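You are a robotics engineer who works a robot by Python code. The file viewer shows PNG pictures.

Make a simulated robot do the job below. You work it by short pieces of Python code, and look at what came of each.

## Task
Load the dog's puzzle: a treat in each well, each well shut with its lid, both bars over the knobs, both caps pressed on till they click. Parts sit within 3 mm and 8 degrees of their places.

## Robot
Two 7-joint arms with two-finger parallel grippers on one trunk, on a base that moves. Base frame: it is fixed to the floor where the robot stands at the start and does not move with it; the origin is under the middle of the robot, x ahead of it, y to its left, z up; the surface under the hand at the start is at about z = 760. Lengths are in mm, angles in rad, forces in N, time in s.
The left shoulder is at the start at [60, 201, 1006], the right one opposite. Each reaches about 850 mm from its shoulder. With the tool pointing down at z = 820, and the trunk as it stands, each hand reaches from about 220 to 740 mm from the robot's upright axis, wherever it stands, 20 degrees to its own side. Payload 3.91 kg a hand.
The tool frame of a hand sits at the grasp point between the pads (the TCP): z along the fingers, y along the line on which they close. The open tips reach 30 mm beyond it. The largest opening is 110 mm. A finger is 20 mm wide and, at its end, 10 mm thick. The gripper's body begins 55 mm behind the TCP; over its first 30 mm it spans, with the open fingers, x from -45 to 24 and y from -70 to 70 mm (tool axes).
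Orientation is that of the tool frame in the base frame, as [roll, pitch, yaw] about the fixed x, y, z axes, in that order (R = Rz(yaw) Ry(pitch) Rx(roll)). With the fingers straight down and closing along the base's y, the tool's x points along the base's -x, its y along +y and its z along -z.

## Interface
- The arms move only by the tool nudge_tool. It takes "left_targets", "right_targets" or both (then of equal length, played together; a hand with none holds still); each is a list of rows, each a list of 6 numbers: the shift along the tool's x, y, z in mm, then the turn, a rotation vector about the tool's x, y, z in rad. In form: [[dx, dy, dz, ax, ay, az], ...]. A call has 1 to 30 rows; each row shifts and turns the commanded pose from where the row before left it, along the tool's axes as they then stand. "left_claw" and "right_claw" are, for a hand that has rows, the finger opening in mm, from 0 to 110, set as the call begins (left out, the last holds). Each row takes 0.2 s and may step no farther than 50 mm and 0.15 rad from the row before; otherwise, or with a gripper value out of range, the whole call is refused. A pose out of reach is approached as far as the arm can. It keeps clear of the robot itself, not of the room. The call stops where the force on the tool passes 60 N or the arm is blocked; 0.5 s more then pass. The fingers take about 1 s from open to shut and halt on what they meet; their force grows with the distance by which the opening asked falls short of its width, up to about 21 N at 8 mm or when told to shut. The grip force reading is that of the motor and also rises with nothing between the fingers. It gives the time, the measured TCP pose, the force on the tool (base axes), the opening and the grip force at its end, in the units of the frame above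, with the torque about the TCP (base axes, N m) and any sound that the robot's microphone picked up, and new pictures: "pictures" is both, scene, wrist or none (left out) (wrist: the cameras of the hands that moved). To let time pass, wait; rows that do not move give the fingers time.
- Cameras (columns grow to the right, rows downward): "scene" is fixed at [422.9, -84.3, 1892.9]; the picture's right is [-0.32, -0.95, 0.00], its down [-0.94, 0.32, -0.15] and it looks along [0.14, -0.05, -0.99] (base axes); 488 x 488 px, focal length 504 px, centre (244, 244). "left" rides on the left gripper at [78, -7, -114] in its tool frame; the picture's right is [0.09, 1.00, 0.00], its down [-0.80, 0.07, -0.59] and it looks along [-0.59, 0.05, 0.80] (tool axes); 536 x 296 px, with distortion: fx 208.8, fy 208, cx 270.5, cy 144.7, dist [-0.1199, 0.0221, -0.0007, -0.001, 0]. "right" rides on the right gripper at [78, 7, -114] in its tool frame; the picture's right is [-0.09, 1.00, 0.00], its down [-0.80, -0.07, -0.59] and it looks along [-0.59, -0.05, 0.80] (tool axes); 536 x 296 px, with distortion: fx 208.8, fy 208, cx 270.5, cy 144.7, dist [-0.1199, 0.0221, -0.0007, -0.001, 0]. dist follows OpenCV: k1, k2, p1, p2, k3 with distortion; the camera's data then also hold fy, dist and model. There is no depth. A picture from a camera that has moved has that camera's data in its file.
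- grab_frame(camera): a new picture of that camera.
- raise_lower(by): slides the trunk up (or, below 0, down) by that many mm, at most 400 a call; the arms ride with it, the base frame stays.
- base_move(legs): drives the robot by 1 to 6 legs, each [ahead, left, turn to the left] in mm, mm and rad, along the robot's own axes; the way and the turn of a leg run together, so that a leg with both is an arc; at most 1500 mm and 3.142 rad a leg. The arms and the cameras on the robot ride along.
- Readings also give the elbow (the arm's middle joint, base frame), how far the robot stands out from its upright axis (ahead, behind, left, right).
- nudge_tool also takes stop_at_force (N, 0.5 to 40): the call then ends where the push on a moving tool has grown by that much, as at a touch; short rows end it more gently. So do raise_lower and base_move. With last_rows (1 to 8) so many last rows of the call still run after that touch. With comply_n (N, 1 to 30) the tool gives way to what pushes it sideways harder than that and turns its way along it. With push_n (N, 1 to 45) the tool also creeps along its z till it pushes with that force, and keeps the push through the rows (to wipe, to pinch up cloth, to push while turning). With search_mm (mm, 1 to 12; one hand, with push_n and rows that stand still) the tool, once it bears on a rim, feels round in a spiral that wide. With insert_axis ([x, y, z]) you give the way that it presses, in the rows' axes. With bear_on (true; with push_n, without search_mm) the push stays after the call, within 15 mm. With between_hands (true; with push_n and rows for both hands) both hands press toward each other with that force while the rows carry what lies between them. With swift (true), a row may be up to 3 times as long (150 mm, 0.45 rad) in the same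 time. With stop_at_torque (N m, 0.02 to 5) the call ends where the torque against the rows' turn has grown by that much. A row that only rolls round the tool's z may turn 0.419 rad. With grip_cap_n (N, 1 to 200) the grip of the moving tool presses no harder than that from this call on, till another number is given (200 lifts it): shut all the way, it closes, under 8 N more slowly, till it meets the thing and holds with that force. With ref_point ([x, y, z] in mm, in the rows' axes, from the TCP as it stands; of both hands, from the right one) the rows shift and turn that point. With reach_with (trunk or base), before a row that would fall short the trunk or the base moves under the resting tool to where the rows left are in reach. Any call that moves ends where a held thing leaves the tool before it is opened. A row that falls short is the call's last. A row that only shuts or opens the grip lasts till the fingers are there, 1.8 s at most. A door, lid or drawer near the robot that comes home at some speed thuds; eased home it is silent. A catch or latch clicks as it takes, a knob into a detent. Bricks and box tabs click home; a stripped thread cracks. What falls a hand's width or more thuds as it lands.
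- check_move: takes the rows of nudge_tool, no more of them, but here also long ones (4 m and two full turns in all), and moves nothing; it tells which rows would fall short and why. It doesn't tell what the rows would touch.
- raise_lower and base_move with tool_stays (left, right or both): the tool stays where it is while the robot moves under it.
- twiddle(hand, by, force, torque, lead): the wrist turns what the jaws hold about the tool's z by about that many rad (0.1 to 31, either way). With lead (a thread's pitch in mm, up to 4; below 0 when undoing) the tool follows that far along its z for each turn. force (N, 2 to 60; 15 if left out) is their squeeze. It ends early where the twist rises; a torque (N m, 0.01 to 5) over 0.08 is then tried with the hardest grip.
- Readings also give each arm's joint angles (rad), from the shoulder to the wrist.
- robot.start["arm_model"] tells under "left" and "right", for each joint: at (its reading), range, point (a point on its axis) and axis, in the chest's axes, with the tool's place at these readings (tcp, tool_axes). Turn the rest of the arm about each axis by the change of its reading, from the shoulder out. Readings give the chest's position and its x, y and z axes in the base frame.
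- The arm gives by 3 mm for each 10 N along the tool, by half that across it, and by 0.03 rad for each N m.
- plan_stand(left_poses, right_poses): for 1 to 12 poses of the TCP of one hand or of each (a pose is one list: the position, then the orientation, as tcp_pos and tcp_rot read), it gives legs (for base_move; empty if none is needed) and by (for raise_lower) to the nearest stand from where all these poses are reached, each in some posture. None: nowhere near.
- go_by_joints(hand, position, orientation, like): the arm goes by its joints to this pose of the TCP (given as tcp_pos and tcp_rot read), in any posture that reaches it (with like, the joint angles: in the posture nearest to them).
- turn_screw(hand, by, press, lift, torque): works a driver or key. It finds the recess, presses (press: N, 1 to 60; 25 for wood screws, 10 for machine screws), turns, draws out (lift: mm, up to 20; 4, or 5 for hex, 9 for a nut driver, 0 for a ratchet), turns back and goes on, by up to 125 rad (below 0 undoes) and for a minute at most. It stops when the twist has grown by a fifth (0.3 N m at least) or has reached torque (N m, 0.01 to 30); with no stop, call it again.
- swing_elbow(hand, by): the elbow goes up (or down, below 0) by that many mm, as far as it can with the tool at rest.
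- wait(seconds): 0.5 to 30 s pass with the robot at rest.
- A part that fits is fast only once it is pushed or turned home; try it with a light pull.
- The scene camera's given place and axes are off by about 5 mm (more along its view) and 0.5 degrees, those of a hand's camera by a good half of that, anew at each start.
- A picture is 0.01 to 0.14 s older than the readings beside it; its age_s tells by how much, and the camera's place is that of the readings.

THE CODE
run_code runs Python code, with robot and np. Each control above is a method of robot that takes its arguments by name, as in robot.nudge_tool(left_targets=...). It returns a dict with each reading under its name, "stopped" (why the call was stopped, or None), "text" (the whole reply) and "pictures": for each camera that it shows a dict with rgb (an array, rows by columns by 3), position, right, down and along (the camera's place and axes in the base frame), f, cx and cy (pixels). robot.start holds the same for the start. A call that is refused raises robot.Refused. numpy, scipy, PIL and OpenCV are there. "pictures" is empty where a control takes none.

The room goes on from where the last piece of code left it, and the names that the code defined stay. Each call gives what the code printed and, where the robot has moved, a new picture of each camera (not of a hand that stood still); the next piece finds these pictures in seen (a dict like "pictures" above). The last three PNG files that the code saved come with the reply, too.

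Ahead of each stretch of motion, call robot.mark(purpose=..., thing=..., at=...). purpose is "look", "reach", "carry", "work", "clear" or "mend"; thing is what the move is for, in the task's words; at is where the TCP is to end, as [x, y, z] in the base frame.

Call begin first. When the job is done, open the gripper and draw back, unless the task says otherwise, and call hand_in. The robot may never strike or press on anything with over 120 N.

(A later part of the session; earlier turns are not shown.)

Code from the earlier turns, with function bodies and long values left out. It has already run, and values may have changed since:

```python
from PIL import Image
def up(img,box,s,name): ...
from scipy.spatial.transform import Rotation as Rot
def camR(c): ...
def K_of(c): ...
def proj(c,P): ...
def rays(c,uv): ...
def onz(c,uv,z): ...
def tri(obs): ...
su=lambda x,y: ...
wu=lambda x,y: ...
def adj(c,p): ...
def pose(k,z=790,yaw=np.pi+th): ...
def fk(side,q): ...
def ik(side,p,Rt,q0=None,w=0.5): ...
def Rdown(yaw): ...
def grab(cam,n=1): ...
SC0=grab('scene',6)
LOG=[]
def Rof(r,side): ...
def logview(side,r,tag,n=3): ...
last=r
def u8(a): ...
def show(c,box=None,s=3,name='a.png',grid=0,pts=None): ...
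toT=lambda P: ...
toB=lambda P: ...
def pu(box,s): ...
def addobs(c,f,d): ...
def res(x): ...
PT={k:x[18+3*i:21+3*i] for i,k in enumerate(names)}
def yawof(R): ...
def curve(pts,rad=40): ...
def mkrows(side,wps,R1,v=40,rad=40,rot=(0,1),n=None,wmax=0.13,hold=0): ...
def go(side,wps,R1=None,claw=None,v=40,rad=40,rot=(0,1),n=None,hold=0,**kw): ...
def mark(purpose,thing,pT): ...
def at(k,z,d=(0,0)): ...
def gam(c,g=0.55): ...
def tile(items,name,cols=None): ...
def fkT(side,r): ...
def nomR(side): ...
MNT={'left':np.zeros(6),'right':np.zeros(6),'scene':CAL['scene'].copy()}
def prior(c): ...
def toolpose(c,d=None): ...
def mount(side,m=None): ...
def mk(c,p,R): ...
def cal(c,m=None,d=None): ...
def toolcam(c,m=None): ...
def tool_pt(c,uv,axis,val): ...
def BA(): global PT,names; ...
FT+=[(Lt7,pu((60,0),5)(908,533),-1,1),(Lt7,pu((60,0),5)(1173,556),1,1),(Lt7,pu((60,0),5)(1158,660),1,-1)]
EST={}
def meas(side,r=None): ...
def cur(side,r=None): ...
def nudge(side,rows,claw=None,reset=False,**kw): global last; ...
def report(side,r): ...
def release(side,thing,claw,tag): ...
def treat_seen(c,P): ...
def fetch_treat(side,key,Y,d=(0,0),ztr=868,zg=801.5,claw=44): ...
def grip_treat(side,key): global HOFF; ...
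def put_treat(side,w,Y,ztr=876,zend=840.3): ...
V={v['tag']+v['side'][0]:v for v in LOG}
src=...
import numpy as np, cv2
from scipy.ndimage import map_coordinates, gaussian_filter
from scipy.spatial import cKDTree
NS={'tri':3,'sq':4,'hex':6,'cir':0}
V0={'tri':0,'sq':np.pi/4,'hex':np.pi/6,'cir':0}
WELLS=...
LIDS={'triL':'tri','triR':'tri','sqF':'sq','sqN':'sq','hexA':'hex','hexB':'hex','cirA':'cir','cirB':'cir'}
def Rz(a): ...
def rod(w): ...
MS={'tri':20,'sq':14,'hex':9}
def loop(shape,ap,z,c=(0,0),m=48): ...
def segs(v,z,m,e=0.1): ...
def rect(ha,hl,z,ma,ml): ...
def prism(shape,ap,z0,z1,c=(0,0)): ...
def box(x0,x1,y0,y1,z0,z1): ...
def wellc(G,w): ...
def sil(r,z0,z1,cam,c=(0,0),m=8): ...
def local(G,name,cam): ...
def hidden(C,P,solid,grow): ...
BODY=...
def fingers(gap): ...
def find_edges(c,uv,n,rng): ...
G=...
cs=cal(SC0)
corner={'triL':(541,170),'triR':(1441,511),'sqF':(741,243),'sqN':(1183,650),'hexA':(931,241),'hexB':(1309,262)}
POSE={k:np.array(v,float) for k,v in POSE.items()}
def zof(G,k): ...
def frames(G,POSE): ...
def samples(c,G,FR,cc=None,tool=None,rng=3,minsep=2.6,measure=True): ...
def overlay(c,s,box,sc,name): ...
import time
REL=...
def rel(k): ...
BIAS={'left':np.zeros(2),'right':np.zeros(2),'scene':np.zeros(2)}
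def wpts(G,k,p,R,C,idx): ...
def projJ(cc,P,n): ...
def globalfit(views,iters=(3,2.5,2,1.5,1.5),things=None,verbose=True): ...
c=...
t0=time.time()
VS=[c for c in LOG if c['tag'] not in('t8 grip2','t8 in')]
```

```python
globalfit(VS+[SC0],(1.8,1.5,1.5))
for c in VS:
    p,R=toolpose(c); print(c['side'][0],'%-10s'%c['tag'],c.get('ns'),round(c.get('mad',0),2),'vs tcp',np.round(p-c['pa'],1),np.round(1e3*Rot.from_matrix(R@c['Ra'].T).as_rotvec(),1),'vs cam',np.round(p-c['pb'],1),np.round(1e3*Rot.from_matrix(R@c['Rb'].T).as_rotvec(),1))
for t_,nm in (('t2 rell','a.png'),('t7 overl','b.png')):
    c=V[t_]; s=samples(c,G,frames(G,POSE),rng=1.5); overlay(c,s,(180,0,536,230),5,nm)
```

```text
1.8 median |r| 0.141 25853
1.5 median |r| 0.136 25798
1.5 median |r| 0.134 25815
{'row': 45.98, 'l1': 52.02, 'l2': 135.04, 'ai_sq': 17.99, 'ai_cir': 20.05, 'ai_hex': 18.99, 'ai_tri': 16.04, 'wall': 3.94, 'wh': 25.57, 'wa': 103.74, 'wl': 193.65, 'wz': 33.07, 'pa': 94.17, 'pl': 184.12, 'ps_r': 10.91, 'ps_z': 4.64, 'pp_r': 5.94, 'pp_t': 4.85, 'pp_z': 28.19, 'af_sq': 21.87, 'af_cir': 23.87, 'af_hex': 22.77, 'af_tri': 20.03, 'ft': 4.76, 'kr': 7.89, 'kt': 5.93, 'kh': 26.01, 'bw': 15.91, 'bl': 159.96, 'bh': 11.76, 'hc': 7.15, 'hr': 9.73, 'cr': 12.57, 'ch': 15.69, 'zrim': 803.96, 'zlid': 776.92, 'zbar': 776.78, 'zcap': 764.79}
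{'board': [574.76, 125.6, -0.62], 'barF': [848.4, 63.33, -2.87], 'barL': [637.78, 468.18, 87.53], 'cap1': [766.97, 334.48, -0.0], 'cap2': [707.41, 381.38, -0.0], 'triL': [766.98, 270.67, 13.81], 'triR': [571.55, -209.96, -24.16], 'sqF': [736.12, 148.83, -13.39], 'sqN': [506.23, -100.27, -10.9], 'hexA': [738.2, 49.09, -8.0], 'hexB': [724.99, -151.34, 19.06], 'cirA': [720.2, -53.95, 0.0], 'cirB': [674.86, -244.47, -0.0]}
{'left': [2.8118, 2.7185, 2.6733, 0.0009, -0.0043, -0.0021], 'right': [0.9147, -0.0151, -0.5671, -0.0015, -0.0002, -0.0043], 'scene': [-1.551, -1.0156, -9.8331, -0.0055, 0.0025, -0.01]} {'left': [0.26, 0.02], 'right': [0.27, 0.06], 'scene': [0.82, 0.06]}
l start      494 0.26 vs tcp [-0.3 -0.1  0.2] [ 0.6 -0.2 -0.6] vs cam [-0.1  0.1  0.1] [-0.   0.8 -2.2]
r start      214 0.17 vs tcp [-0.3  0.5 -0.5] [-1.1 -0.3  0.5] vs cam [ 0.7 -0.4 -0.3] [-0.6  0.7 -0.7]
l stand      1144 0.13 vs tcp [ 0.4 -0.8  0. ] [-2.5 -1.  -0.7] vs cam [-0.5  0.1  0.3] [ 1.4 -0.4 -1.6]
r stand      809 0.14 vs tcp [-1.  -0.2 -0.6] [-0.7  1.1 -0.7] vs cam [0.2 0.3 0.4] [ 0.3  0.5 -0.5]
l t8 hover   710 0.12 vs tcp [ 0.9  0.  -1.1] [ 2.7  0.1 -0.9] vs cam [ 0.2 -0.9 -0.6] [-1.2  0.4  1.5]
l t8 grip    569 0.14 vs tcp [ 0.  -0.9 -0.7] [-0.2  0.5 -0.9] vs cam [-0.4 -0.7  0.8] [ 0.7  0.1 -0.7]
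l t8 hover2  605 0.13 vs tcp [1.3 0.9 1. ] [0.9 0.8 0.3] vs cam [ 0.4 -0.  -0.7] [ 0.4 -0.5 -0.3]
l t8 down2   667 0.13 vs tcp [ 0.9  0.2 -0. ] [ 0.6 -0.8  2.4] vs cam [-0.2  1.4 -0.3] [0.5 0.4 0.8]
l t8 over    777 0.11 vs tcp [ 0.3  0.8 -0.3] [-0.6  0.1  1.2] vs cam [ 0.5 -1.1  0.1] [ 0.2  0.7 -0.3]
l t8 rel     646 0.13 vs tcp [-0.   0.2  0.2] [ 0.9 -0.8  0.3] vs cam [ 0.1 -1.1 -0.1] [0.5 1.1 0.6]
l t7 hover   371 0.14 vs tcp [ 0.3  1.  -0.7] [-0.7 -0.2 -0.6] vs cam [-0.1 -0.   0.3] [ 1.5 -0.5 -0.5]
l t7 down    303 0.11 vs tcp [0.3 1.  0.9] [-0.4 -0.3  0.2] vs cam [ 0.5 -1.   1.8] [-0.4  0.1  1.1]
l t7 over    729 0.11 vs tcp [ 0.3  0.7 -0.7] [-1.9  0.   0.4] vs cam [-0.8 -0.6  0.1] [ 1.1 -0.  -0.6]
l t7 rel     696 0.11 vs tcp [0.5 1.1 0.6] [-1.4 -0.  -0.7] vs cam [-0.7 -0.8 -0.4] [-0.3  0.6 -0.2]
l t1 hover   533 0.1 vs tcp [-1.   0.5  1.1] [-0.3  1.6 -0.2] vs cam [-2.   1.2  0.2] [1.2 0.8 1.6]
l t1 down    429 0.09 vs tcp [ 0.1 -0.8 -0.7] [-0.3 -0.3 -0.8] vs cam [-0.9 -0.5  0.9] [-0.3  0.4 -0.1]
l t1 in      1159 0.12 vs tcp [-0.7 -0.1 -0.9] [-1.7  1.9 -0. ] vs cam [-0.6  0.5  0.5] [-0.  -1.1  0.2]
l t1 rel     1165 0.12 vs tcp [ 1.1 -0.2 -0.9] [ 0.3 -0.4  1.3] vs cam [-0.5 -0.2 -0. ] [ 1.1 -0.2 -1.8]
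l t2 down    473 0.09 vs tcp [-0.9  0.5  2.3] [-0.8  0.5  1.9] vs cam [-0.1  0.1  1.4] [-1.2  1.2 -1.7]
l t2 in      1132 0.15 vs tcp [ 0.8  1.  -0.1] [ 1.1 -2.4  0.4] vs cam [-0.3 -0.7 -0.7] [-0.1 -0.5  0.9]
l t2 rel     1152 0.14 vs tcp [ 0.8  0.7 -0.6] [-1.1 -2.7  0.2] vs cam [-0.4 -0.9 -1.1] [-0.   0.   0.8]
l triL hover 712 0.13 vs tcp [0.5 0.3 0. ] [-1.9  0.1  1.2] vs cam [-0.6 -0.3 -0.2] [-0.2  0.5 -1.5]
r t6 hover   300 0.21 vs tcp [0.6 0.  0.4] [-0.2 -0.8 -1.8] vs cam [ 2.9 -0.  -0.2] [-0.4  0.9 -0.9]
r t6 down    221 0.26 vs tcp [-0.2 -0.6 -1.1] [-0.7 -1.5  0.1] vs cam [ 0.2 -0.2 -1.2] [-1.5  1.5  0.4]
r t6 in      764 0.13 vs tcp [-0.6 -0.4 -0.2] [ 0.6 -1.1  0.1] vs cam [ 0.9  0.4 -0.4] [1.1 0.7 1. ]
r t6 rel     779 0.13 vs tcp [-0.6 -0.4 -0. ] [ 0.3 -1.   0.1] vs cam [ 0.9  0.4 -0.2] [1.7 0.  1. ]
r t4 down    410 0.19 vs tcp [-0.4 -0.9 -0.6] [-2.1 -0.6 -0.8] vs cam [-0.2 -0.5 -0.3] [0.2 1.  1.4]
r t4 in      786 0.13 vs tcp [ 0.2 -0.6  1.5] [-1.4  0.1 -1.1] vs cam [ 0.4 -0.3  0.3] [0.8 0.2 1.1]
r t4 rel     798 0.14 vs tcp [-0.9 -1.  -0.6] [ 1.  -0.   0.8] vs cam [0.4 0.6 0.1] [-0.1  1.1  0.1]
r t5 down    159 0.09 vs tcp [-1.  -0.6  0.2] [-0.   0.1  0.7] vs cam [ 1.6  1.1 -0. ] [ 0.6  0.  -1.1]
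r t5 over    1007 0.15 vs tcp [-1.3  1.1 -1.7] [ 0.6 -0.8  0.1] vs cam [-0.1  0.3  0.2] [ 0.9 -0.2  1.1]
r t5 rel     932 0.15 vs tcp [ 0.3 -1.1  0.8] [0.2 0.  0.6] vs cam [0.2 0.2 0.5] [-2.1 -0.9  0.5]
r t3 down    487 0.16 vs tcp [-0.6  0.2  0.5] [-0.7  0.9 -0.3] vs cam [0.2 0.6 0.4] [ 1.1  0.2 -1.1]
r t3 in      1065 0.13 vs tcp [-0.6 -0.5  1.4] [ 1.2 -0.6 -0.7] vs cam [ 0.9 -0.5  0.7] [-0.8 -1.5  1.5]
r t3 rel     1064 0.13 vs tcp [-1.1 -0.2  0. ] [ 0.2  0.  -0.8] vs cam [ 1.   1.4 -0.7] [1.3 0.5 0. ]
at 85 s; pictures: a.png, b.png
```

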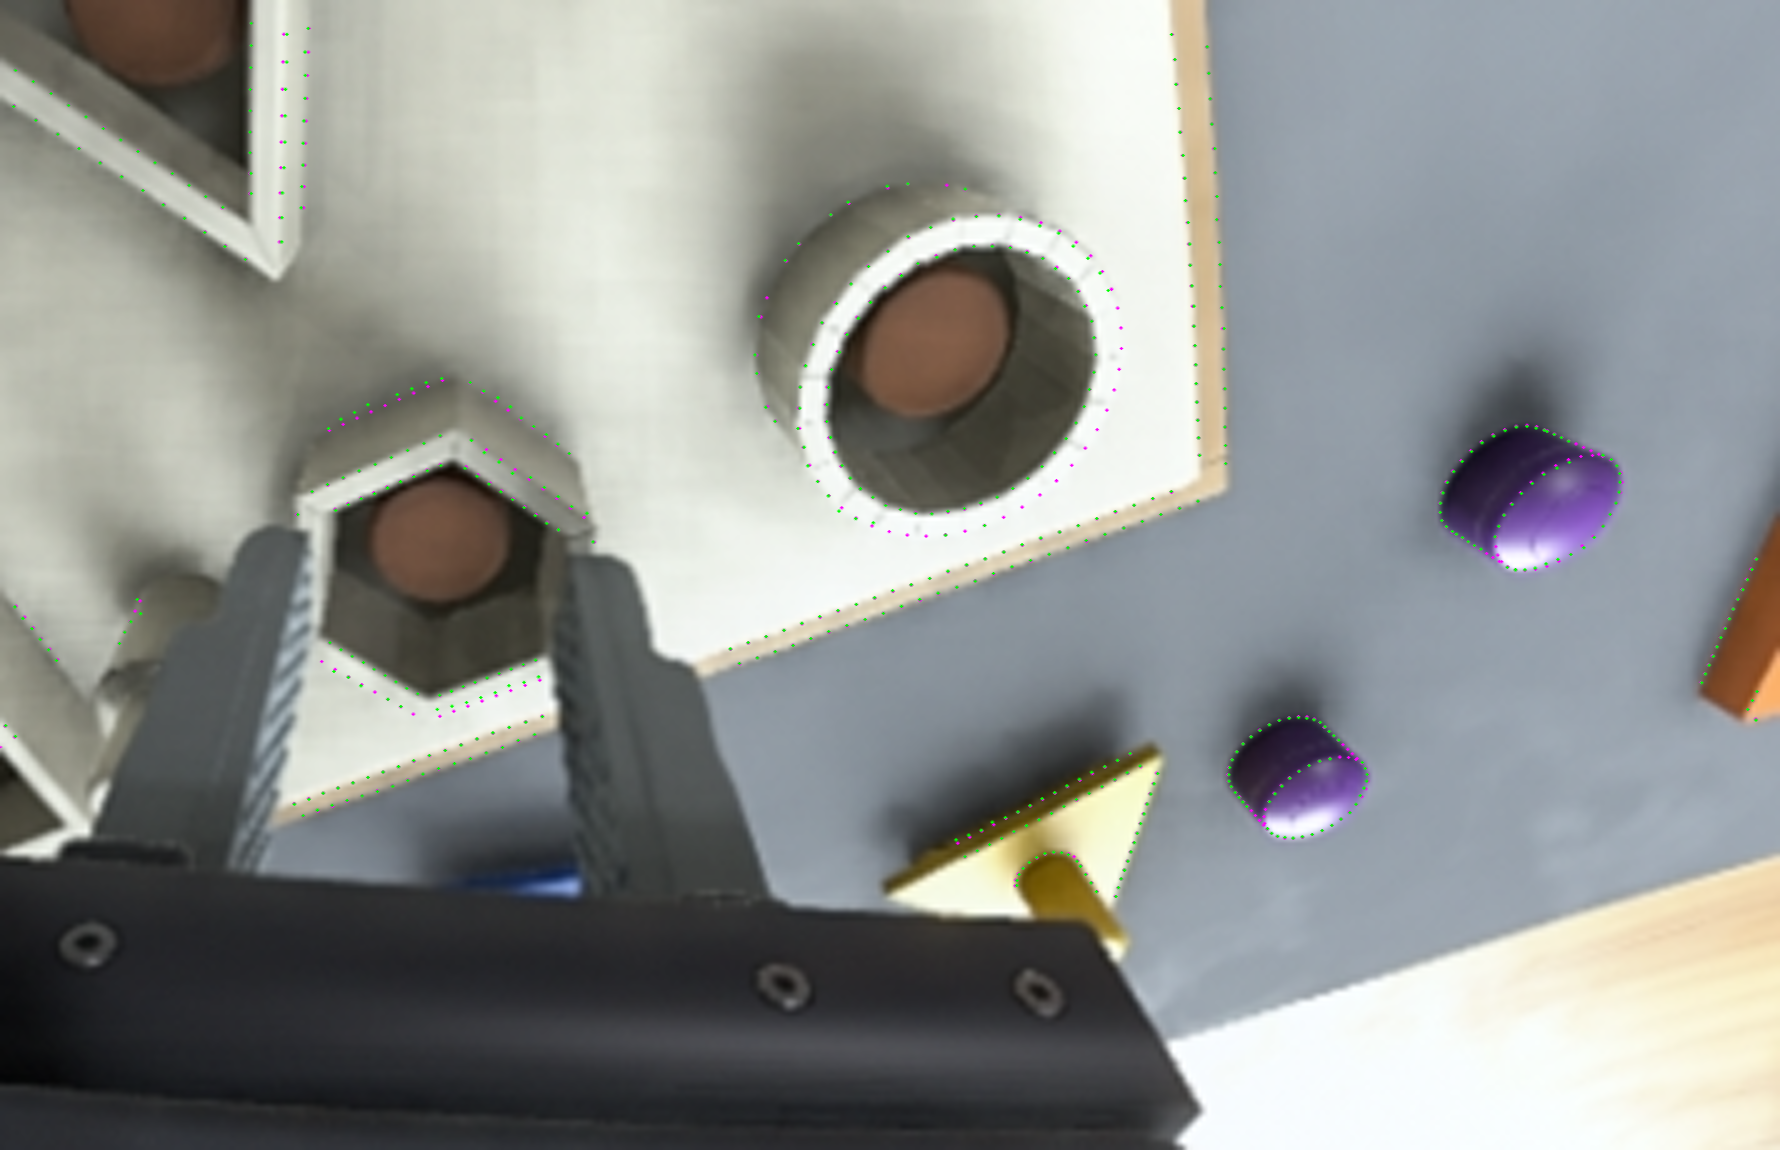

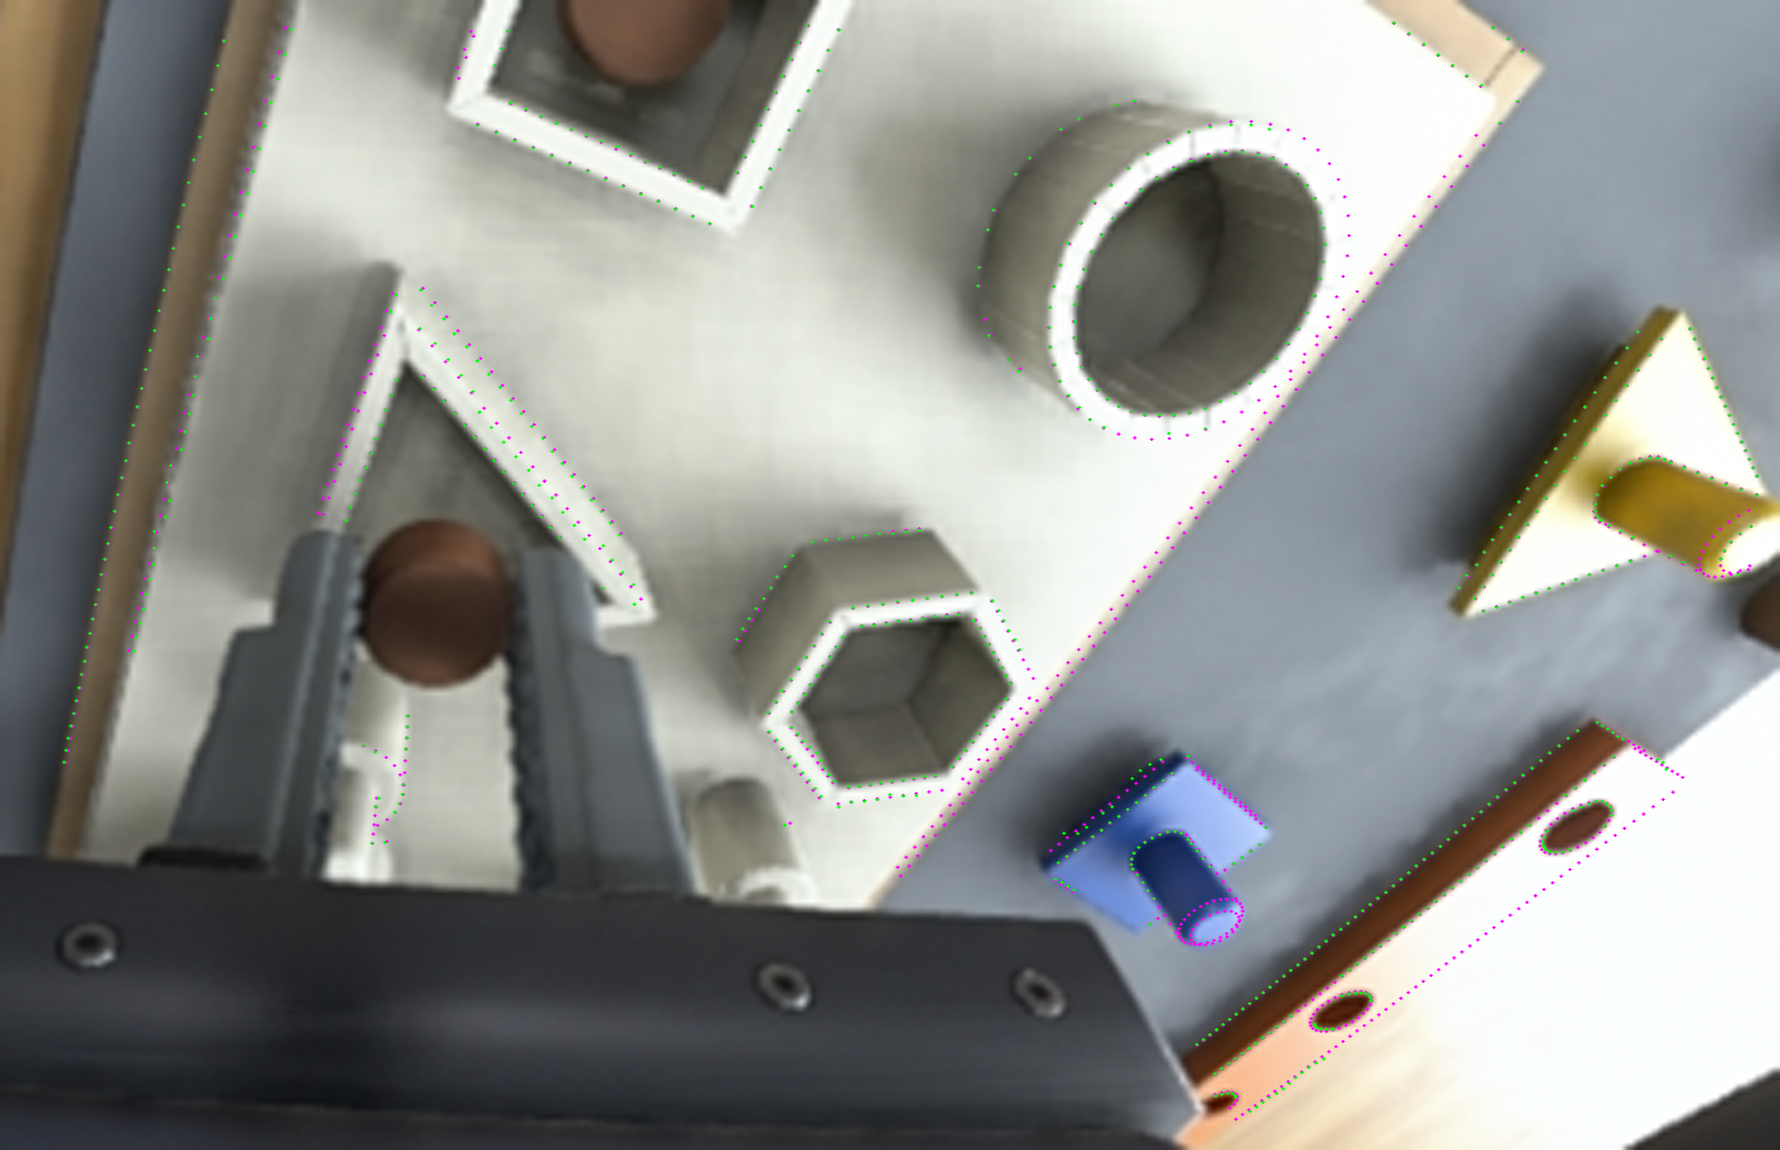

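```python
FR=frames(G,POSE); items=[]
for c in VS:
    cc=cal(c)
    for k in LIDS:
        p,R=FR[k]; d=p-cc['position']; ang=np.degrees(np.arctan2(np.linalg.norm(d[:2]),-d[2])); uv=proj(cc,p)[0]
        m=np.zeros((296,536),np.uint8); cv2.fillPoly(m,[np.array(BODY[c['side']],np.int32)],1)
        if (d@cc['along'])>0.55*np.linalg.norm(d) and 25<uv[0]<510 and 25<uv[1]<270 and not m[int(uv[1]),int(uv[0])] and ang>50 and np.linalg.norm(d)<310: items.append((np.linalg.norm(d),ang,c,k,uv))
items.sort(key=lambda t:t[0]); print([(round(a),round(b),c['tag'],k) for a,b,c,k,_ in items])
T=[]
for _,_,c,k,uv in items[:8]:
    p,R=FR[k]; P,_=loop(LIDS[k],G['ai_'+LIDS[k]],-12); x0=int(np.clip(uv[0]-35,0,466)); y0=int(np.clip(uv[1]-38,0,230))
    T.append((gam(c,.5),(x0,y0,x0+70,y0+60),7,proj(cal(c),P@R.T+p)))
tile(T,'a.png',4)
```

```text
[(213, 50, 't2 down', 'sqF'), (228, 53, 't4 down', 'cirA'), (248, 56, 't6 down', 'sqN'), (261, 52, 't6 hover', 'sqN'), (280, 51, 't3 rel', 'cirA'), (280, 51, 't3 in', 'cirA'), (284, 53, 't2 rel', 'triL'), (284, 52, 't2 in', 'triL'), (295, 51, 't5 over', 'hexB'), (307, 56, 't7 rel', 'sqF')]
at 85 s; pictures: a.png
```

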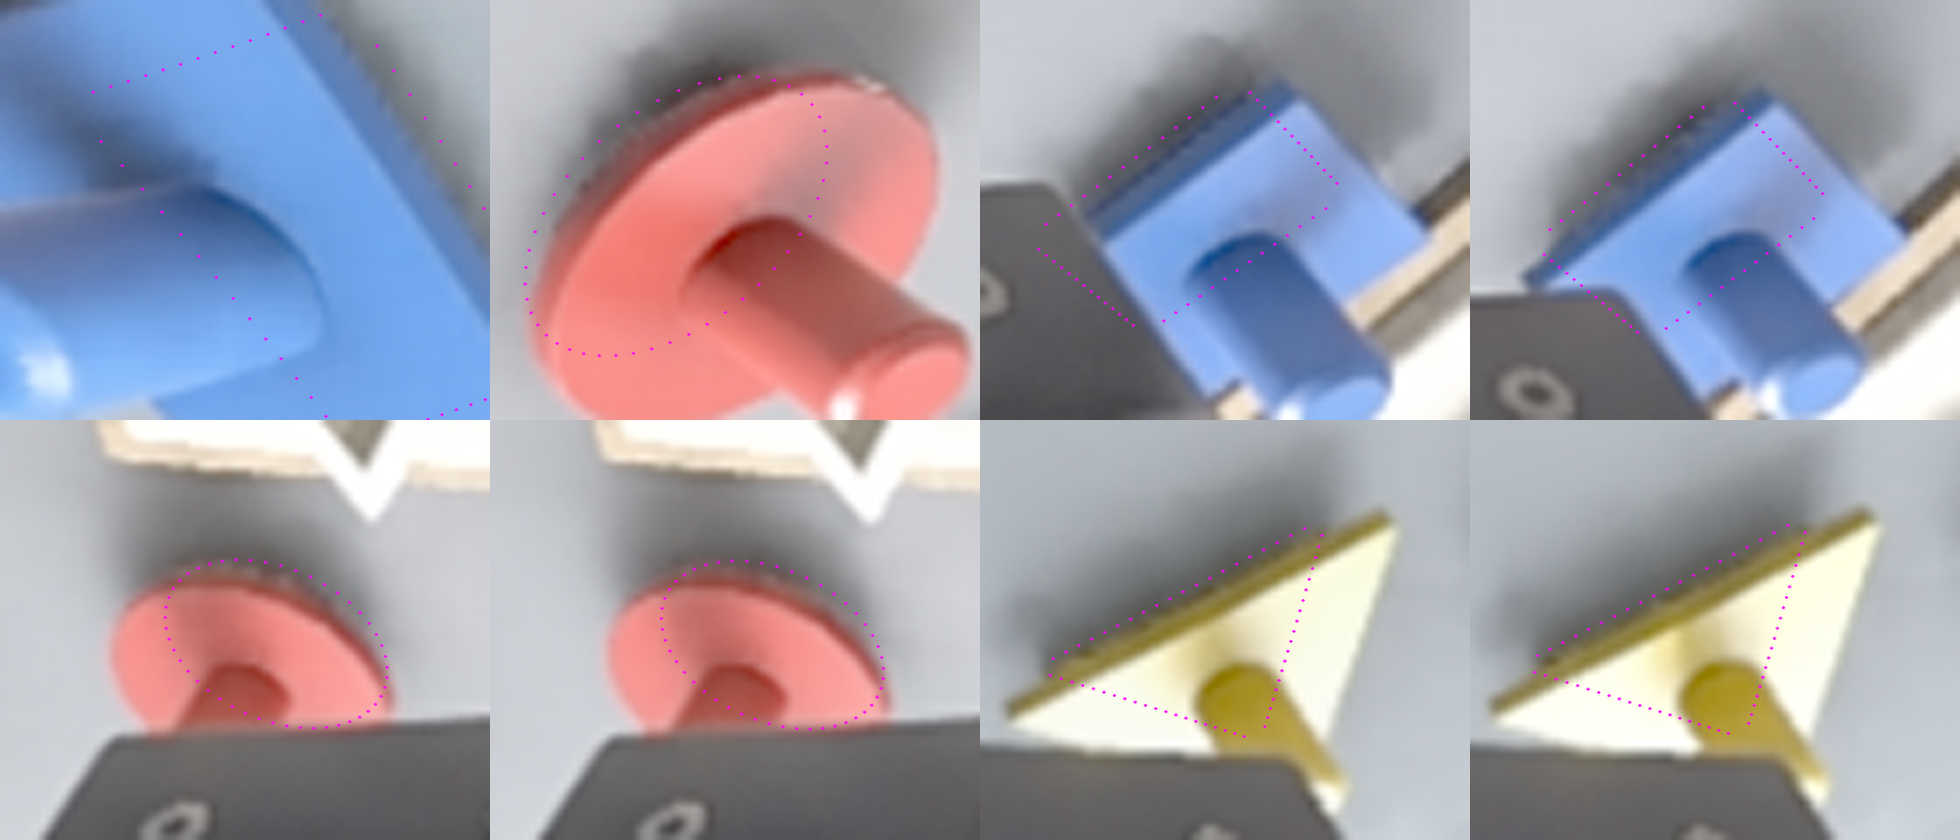

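```python
STATIC=frames(G,POSE)   # what lies still, name -> (p,R)
def wellpose(w):
    p,R=STATIC['board']; return p+R@np.r_[wellc(G,w),0], POSE['board'][2]
def gn(resfun,x0,sig,xp,cs_,n=4):
    x=x0.copy()
    for _ in range(n):
        r,w=resfun(x); J=np.stack([(resfun(x+e*h)[0]-r)/h for e,h in zip(np.eye(len(x)),np.where(np.array(sig)<.09,1e-4,.01))],1)
        W=(w/0.9)**2/(1+(r/cs_)**2); H=J.T@(J*W[:,None])+np.diag(1/np.array(sig)**2)
        x=x-np.linalg.solve(H,J.T@(W*r)+(x-xp)/np.array(sig)**2)
    return x,np.sqrt(np.diag(np.linalg.inv(H))),np.median(np.abs(r))
def locate(c,held=None,free=(),rngs=(3.5,2.5,1.5,1.5),hs=(2,2,.6,.015,.015,.06),quiet=False,name=None,box=(120,10,420,200),sc=5,skip=()):
    """tool pose of a view from the still things; held=(name,p,R in tool axes) and the free things are fitted too"""
    prior(c); side=c['side']; hx=np.zeros(6); fx={k:np.zeros(6) for k in free}; out={}
    for rng in rngs:
        tp,tR=toolpose(c); FR={k:v for k,v in STATIC.items() if k not in skip}
        for k in free: FR[k]=(STATIC[k][0]+fx[k][:3],rod(fx[k][3:])@STATIC[k][1])
        if held: FR[held[0]]=(tp+tR@(held[1]+hx[:3]),tR@rod(hx[3:])@held[2])
        s=samples(c,G,FR,rng=rng); cs_=max(.3,rng/5); bb=s['bias']@BIAS[side]
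        m=~np.isin(s['own'],list(free)+([held[0]] if held else []))
        if held:
            h=s['own']==held[0]; Pl=(s['P'][h]-FR[held[0]][0])@FR[held[0]][1]; tc=toolcam(c)
            hx,sd,mad=gn(lambda x:(((proj(tc,Pl@(rod(x[3:])@held[2]).T+held[1]+x[:3])-s['q'][h])*s['n'][h]).sum(1)+bb[h],s['w'][h]),hx,hs,np.zeros(6),cs_); out['h']=(int(h.sum()),round(mad,2),np.round(sd[:3],2),np.round(np.degrees(sd[3:]),2))
        c['d'],sd,mad=gn(lambda x:(((proj(cal(c,d=x),s['P'][m])-s['q'][m])*s['n'][m]).sum(1)+bb[m],s['w'][m]),c['d'],[.7,.7,.7,.0016,.0016,.0016],np.zeros(6),cs_); out['t']=(int(m.sum()),round(mad,2),np.round(sd[:3],2))
        for k in free:
            h=s['own']==k
            if h.sum()<8: continue
            Pl=(s['P'][h]-FR[k][0])@FR[k][1]; cc=cal(c)
            fx[k],sd,mad=gn(lambda x:(((proj(cc,Pl@(rod(x[3:])@STATIC[k][1]).T+STATIC[k][0]+x[:3])-s['q'][h])*s['n'][h]).sum(1)+bb[h],s['w'][h]),fx[k],[2,2,1.5,.02,.02,.05],np.zeros(6),cs_); out[k]=(int(h.sum()),round(mad,2),np.round(fx[k][:3],2),np.round(np.degrees(fx[k][3:]),2))
    tp,tR=toolpose(c)
    if not quiet: print(' seen',np.round(tp,2),'yaw %.2f'%np.degrees(yawof(tR)),'tilt',np.round(np.degrees(Rot.from_matrix(tR@Rdown(yawof(tR)).T).as_rotvec()[:2]),2),'vs aim',np.round(tp-EST[side][0],2),out)
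    if name: overlay(c,s,box,sc,name)
    c['free']={k:(STATIC[k][0]+fx[k][:3],rod(fx[k][3:])@STATIC[k][1]) for k in free}
    return (held[0],held[1]+hx[:3],rod(hx[3:])@held[2]) if held else None
def adopt(c): EST[c['side']]=toolpose(c)
def ang(R): return np.degrees(Rot.from_matrix(R).as_rotvec())
def lid_at(k,z): return np.array([STATIC[k][0][0],STATIC[k][0][1],z])
ZG=813.0
adopt(V['t3 relr']); adopt(V['triL hoverl'])
p,_=cur('right'); mark('clear','treat',lid_at('triR',860))
go('right',[[p[0],p[1],880],lid_at('triR',880),lid_at('triR',860)],0.0,claw=36,rad=[25,18])
c=logview('right',last,'triR hover'); locate(c,free=['triR']); adopt(c)
mark('reach','yellow triangular lid',lid_at('triL',ZG))
go('left',[lid_at('triL',845),lid_at('triL',ZG)],np.radians(-15),claw=34,v=20,rad=8)
c=logview('left',last,'triL down'); locate(c,free=['triL'],name='a.png'); adopt(c); print(c['free']['triL'][0]-toolpose(c)[0])
```

```text
right t 88.7 p [ 571.4 -210.7  861.2] yaw 0.11 tilt [-0.32 -0.12] F [-0.5 -0.3  0. ] M [0.02 0.02 0.01] gap 37.8 grip 0.0 stop None 
 seen [ 571.13 -210.78  860.65] yaw 0.11 tilt [-0.25 -0.21] vs aim [-0.37 -0.57  0.23] {'t': (606, np.float64(0.19), array([0.21, 0.23, 0.36])), 'triR': (59, np.float64(0.05), array([-0.  ,  0.04,  0.23]), array([-0.08, -0.14, -0.03]))}
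left t 90.5 p [766.3 270.9 812.5] yaw -15.13 tilt [-0.12 -0.32] F [ 0.4 -0.5 -0.8] M [-0.02 -0.03 -0.01] gap 34.4 grip 0.0 stop None 
 seen [766.38 270.58 812.12] yaw -15.12 tilt [-0.02 -0.33] vs aim [-0.37 -0.18 -0.7 ] {'t': (568, np.float64(0.15), array([0.12, 0.14, 0.07])), 'triL': (46, np.float64(0.11), array([-0.07, -0.03, -0.04]), array([-0.14, -0.03, -0.  ]))}
[  0.52533118   0.06740187 -35.24373675]
at 91 s; pictures: scene, right, left, a.png
```

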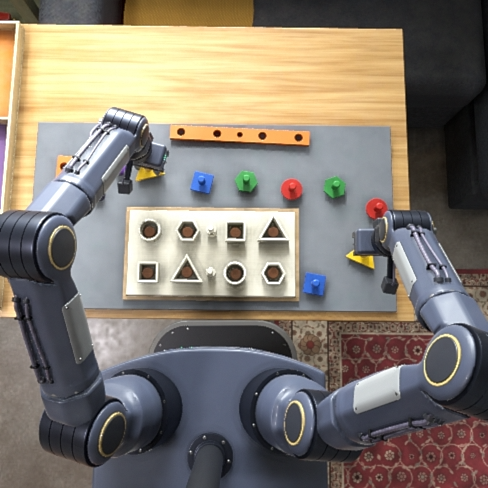

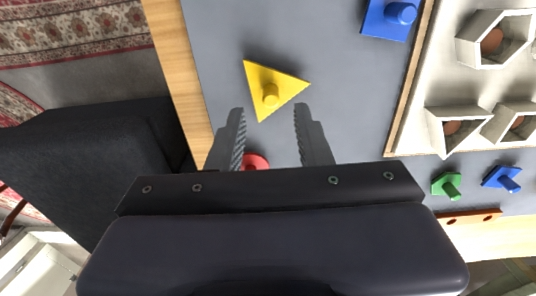

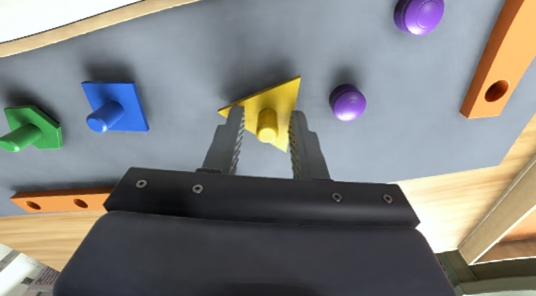

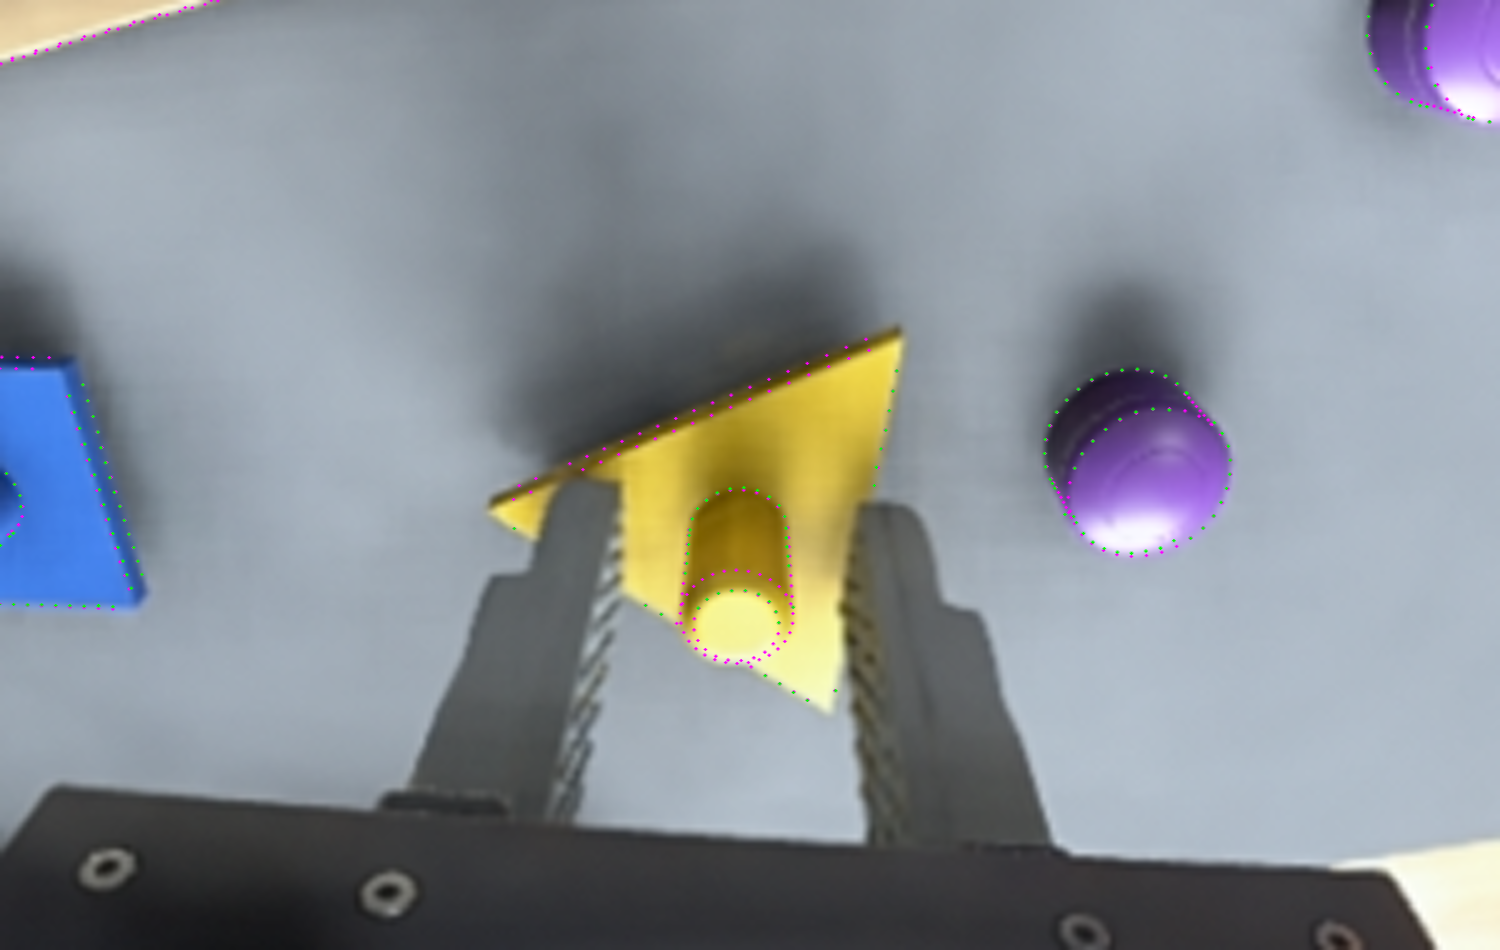

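```python
def wrap(a,per): return (a+per/2)%per-per/2
def grip(side,k,cap=7.5,wmin=13,wmax=18):
    nudge(side,[[0.]*6],claw=0,grip_cap_n=cap)
    assert wmin<last[side+'_finger_gap']<wmax
    p,R=STATIC.pop(k); tp,tR=EST[side]
    c=logview(side,last,k+' grip'); h=locate(c,held=(k,tR.T@(p-tp),tR.T@R)); adopt(c)
    print(' held',np.round(h[1],2),'tilt',np.round(ang(toolpose(c)[1]@h[2])[:2],2)); return h
def tool_for(side,held,P,psi,yaw_hint=None):
    """tool pose that puts the held thing level at P with yaw psi (up to its symmetry)"""
    k,hp,hR=held; R=EST[side][1]; Rl=R@hR; now=np.arctan2(Rl[1,0],Rl[0,0]); y=yawof(R)
    n=NS[LIDS[k]] if k in LIDS else 2 if k[:3]=='bar' else 0
    hint=0 if yaw_hint is None else yaw_hint-y
    d=hint if n==0 else hint+wrap(psi-now-hint,2*np.pi/n)
    Rt=Rz(now+d)@hR.T
    return np.asarray(P)-Rt@hp,Rt
def carry_lid(side,held,w,ztr=885,yaw=None,thing='lid'):
    W,psi=wellpose(w); P,Rt=tool_for(side,held,W+[0,0,16.5],psi,yaw); p,_=cur(side)
    mark('carry',thing,P-[0,0,11.5])
    go(side,[[p[0],p[1],ztr],[P[0],P[1],ztr],P],Rt,rad=[45,22],rot=(0.1,0.85))
    c=logview(side,last,held[0]+' over'); h=locate(c,held=held,name='a.png'); adopt(c)
    tp,tR=toolpose(c); Pl=tp+tR@h[1]; Rl=tR@h[2]; n=NS[LIDS[h[0]]]
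    print(' lid off',np.round(Pl-W,2),'yaw off %.2f'%(np.degrees(wrap(np.arctan2(Rl[1,0],Rl[0,0])-psi,2*np.pi/n)) if n else 0),'tilt',np.round(np.degrees([-Rl[1,2],Rl[0,2]]),2),'in hand',np.round(h[1],2))
    return h
_s=samples
def samples(c,G,FR,cc=None,tool=None,rng=3,minsep=None): return _s(c,G,FR,cc,tool,rng,minsep or (2.6 if rng>2 else 1.9))
held=grip('left','triL')
held=carry_lid('left',held,'wTriN',thing='yellow triangular lid')
```

```text
left t 92.9 p [767.8 271.3 812.2] yaw -15.01 tilt [-0.12 -0.09] F [-0.4 -0.7  0. ] M [ 0.01  0.   -0.02] gap 15.3 grip 6.5 stop None {'left_mean force': [-0.16, -0.01, 0.05]}
 seen [767.19 270.85 811.92] yaw -15.14 tilt [-0.07 -0.03] vs aim [ 0.81  0.27 -0.21] {'h': (62, np.float64(0.09), array([0.3 , 0.23, 0.53]), array([0.6 , 0.61, 0.5 ])), 't': (607, np.float64(0.15), array([0.11, 0.13, 0.07]))}
 held [-0.17 -0.2  35.19] tilt [-0.07  0.29]
left t 95.9 p [529.2 176.7 854.6] yaw -29.62 tilt [-0.09 -0.08] F [-0.3 -0.7 -0.4] M [ 0.01 -0.02  0.03] gap 15.3 grip 6.2 stop None 
 seen [528.25 177.33 854.5 ] yaw -29.58 tilt [-0.07 -0.19] vs aim [-0.88 -0.48 -0.78] {'h': (67, np.float64(0.33), array([0.32, 0.27, 0.55]), array([0.62, 0.72, 0.56])), 't': (955, np.float64(0.12), array([0.09, 0.1 , 0.1 ]))}
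 lid off [-1.11 -1.25 15.32] yaw off -0.05 tilt [-0.25  0.48] in hand [-0.1  -0.41 35.22]
at 96 s; pictures: scene, left, a.png
```

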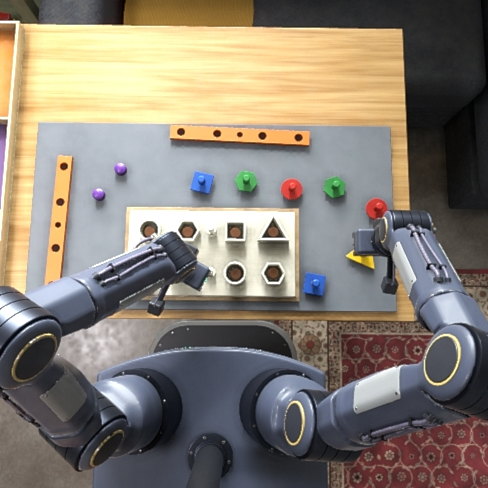

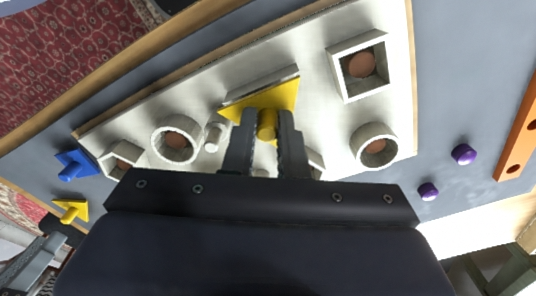

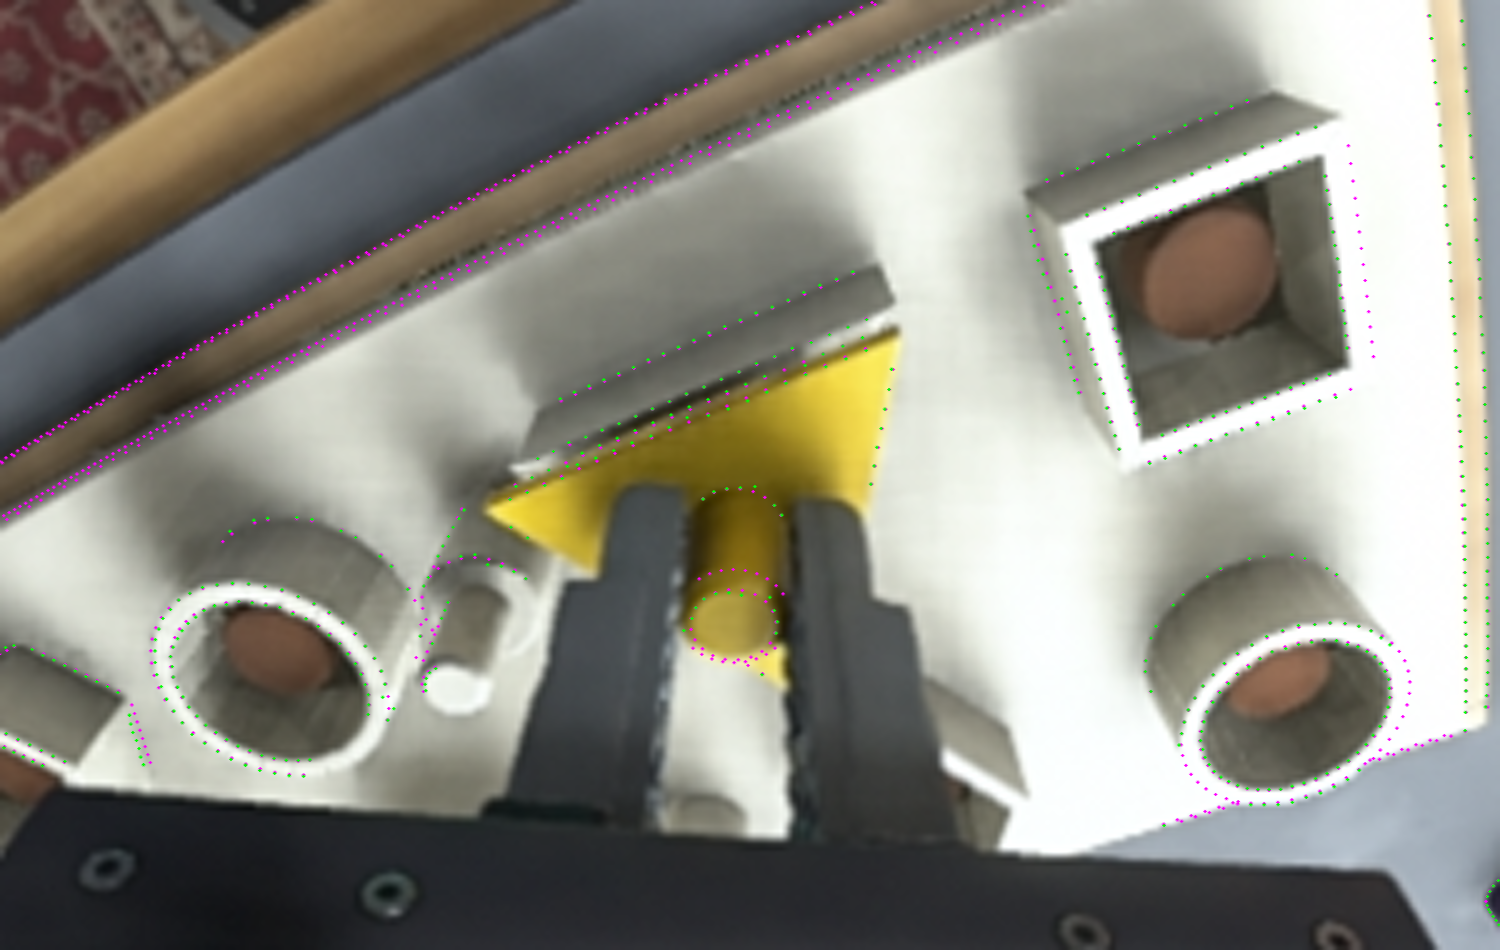

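```python
def seat_lid(side,held,w,F=4.0,over=1.5):
    W,psi=wellpose(w); P,Rt=tool_for(side,held,W+[0,0,5],psi); p,R=cur(side)
    Rt=Rdown(yawof(Rt))
    go(side,[[P[0],P[1],P[2]+8.5],P-[0,0,over]],Rt,v=4,rad=1.5,rot=(0,.3),stop_at_force=F)
    c=logview(side,last,held[0]+' seat'); h=locate(c,held=held,name='a.png'); adopt(c)
    tp,tR=toolpose(c); Pl=tp+tR@h[1]; Rl=tR@h[2]; n=NS[LIDS[h[0]]]
    print(' lid off',np.round(Pl-W,2),'yaw off %.2f'%(np.degrees(wrap(np.arctan2(Rl[1,0],Rl[0,0])-psi,2*np.pi/n)) if n else 0),'tilt',np.round(np.degrees([-Rl[1,2],Rl[0,2]]),2),'in hand',np.round(h[1],2))
    return h,Pl-W,(Pl,Rl)
held,off,pose_=seat_lid('left',held,'wTriN')
```

```text
left t 97.7 p [529.4 178.5 844.3] yaw -29.45 tilt [-0.26 -0.05] F [0.7 1.3 0.9] M [0.   0.02 0.  ] gap 15.3 grip 5.7 stop stopped in row 5 (left hand): the force on the tool changed by as much as was asked; the commanded pose now lies on the row's line, as far along as the tool got {'stopped in row 5 (left hand)': "the force on the tool changed by as much as was asked; the commanded pose now lies on the row's line, as far along as the tool got"}
 seen [528.56 178.58 843.88] yaw -29.52 tilt [-0.07 -0.2 ] vs aim [-0.81  0.11 -0.42] {'h': (62, np.float64(0.21), array([0.34, 0.29, 0.56]), array([0.65, 0.7 , 0.55])), 't': (916, np.float64(0.12), array([0.09, 0.09, 0.1 ]))}
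 lid off [-0.46 -0.09  4.6 ] yaw off 0.00 tilt [-0.27  0.44] in hand [-0.43 -0.34 35.32]
at 98 s; pictures: scene, left, a.png
```

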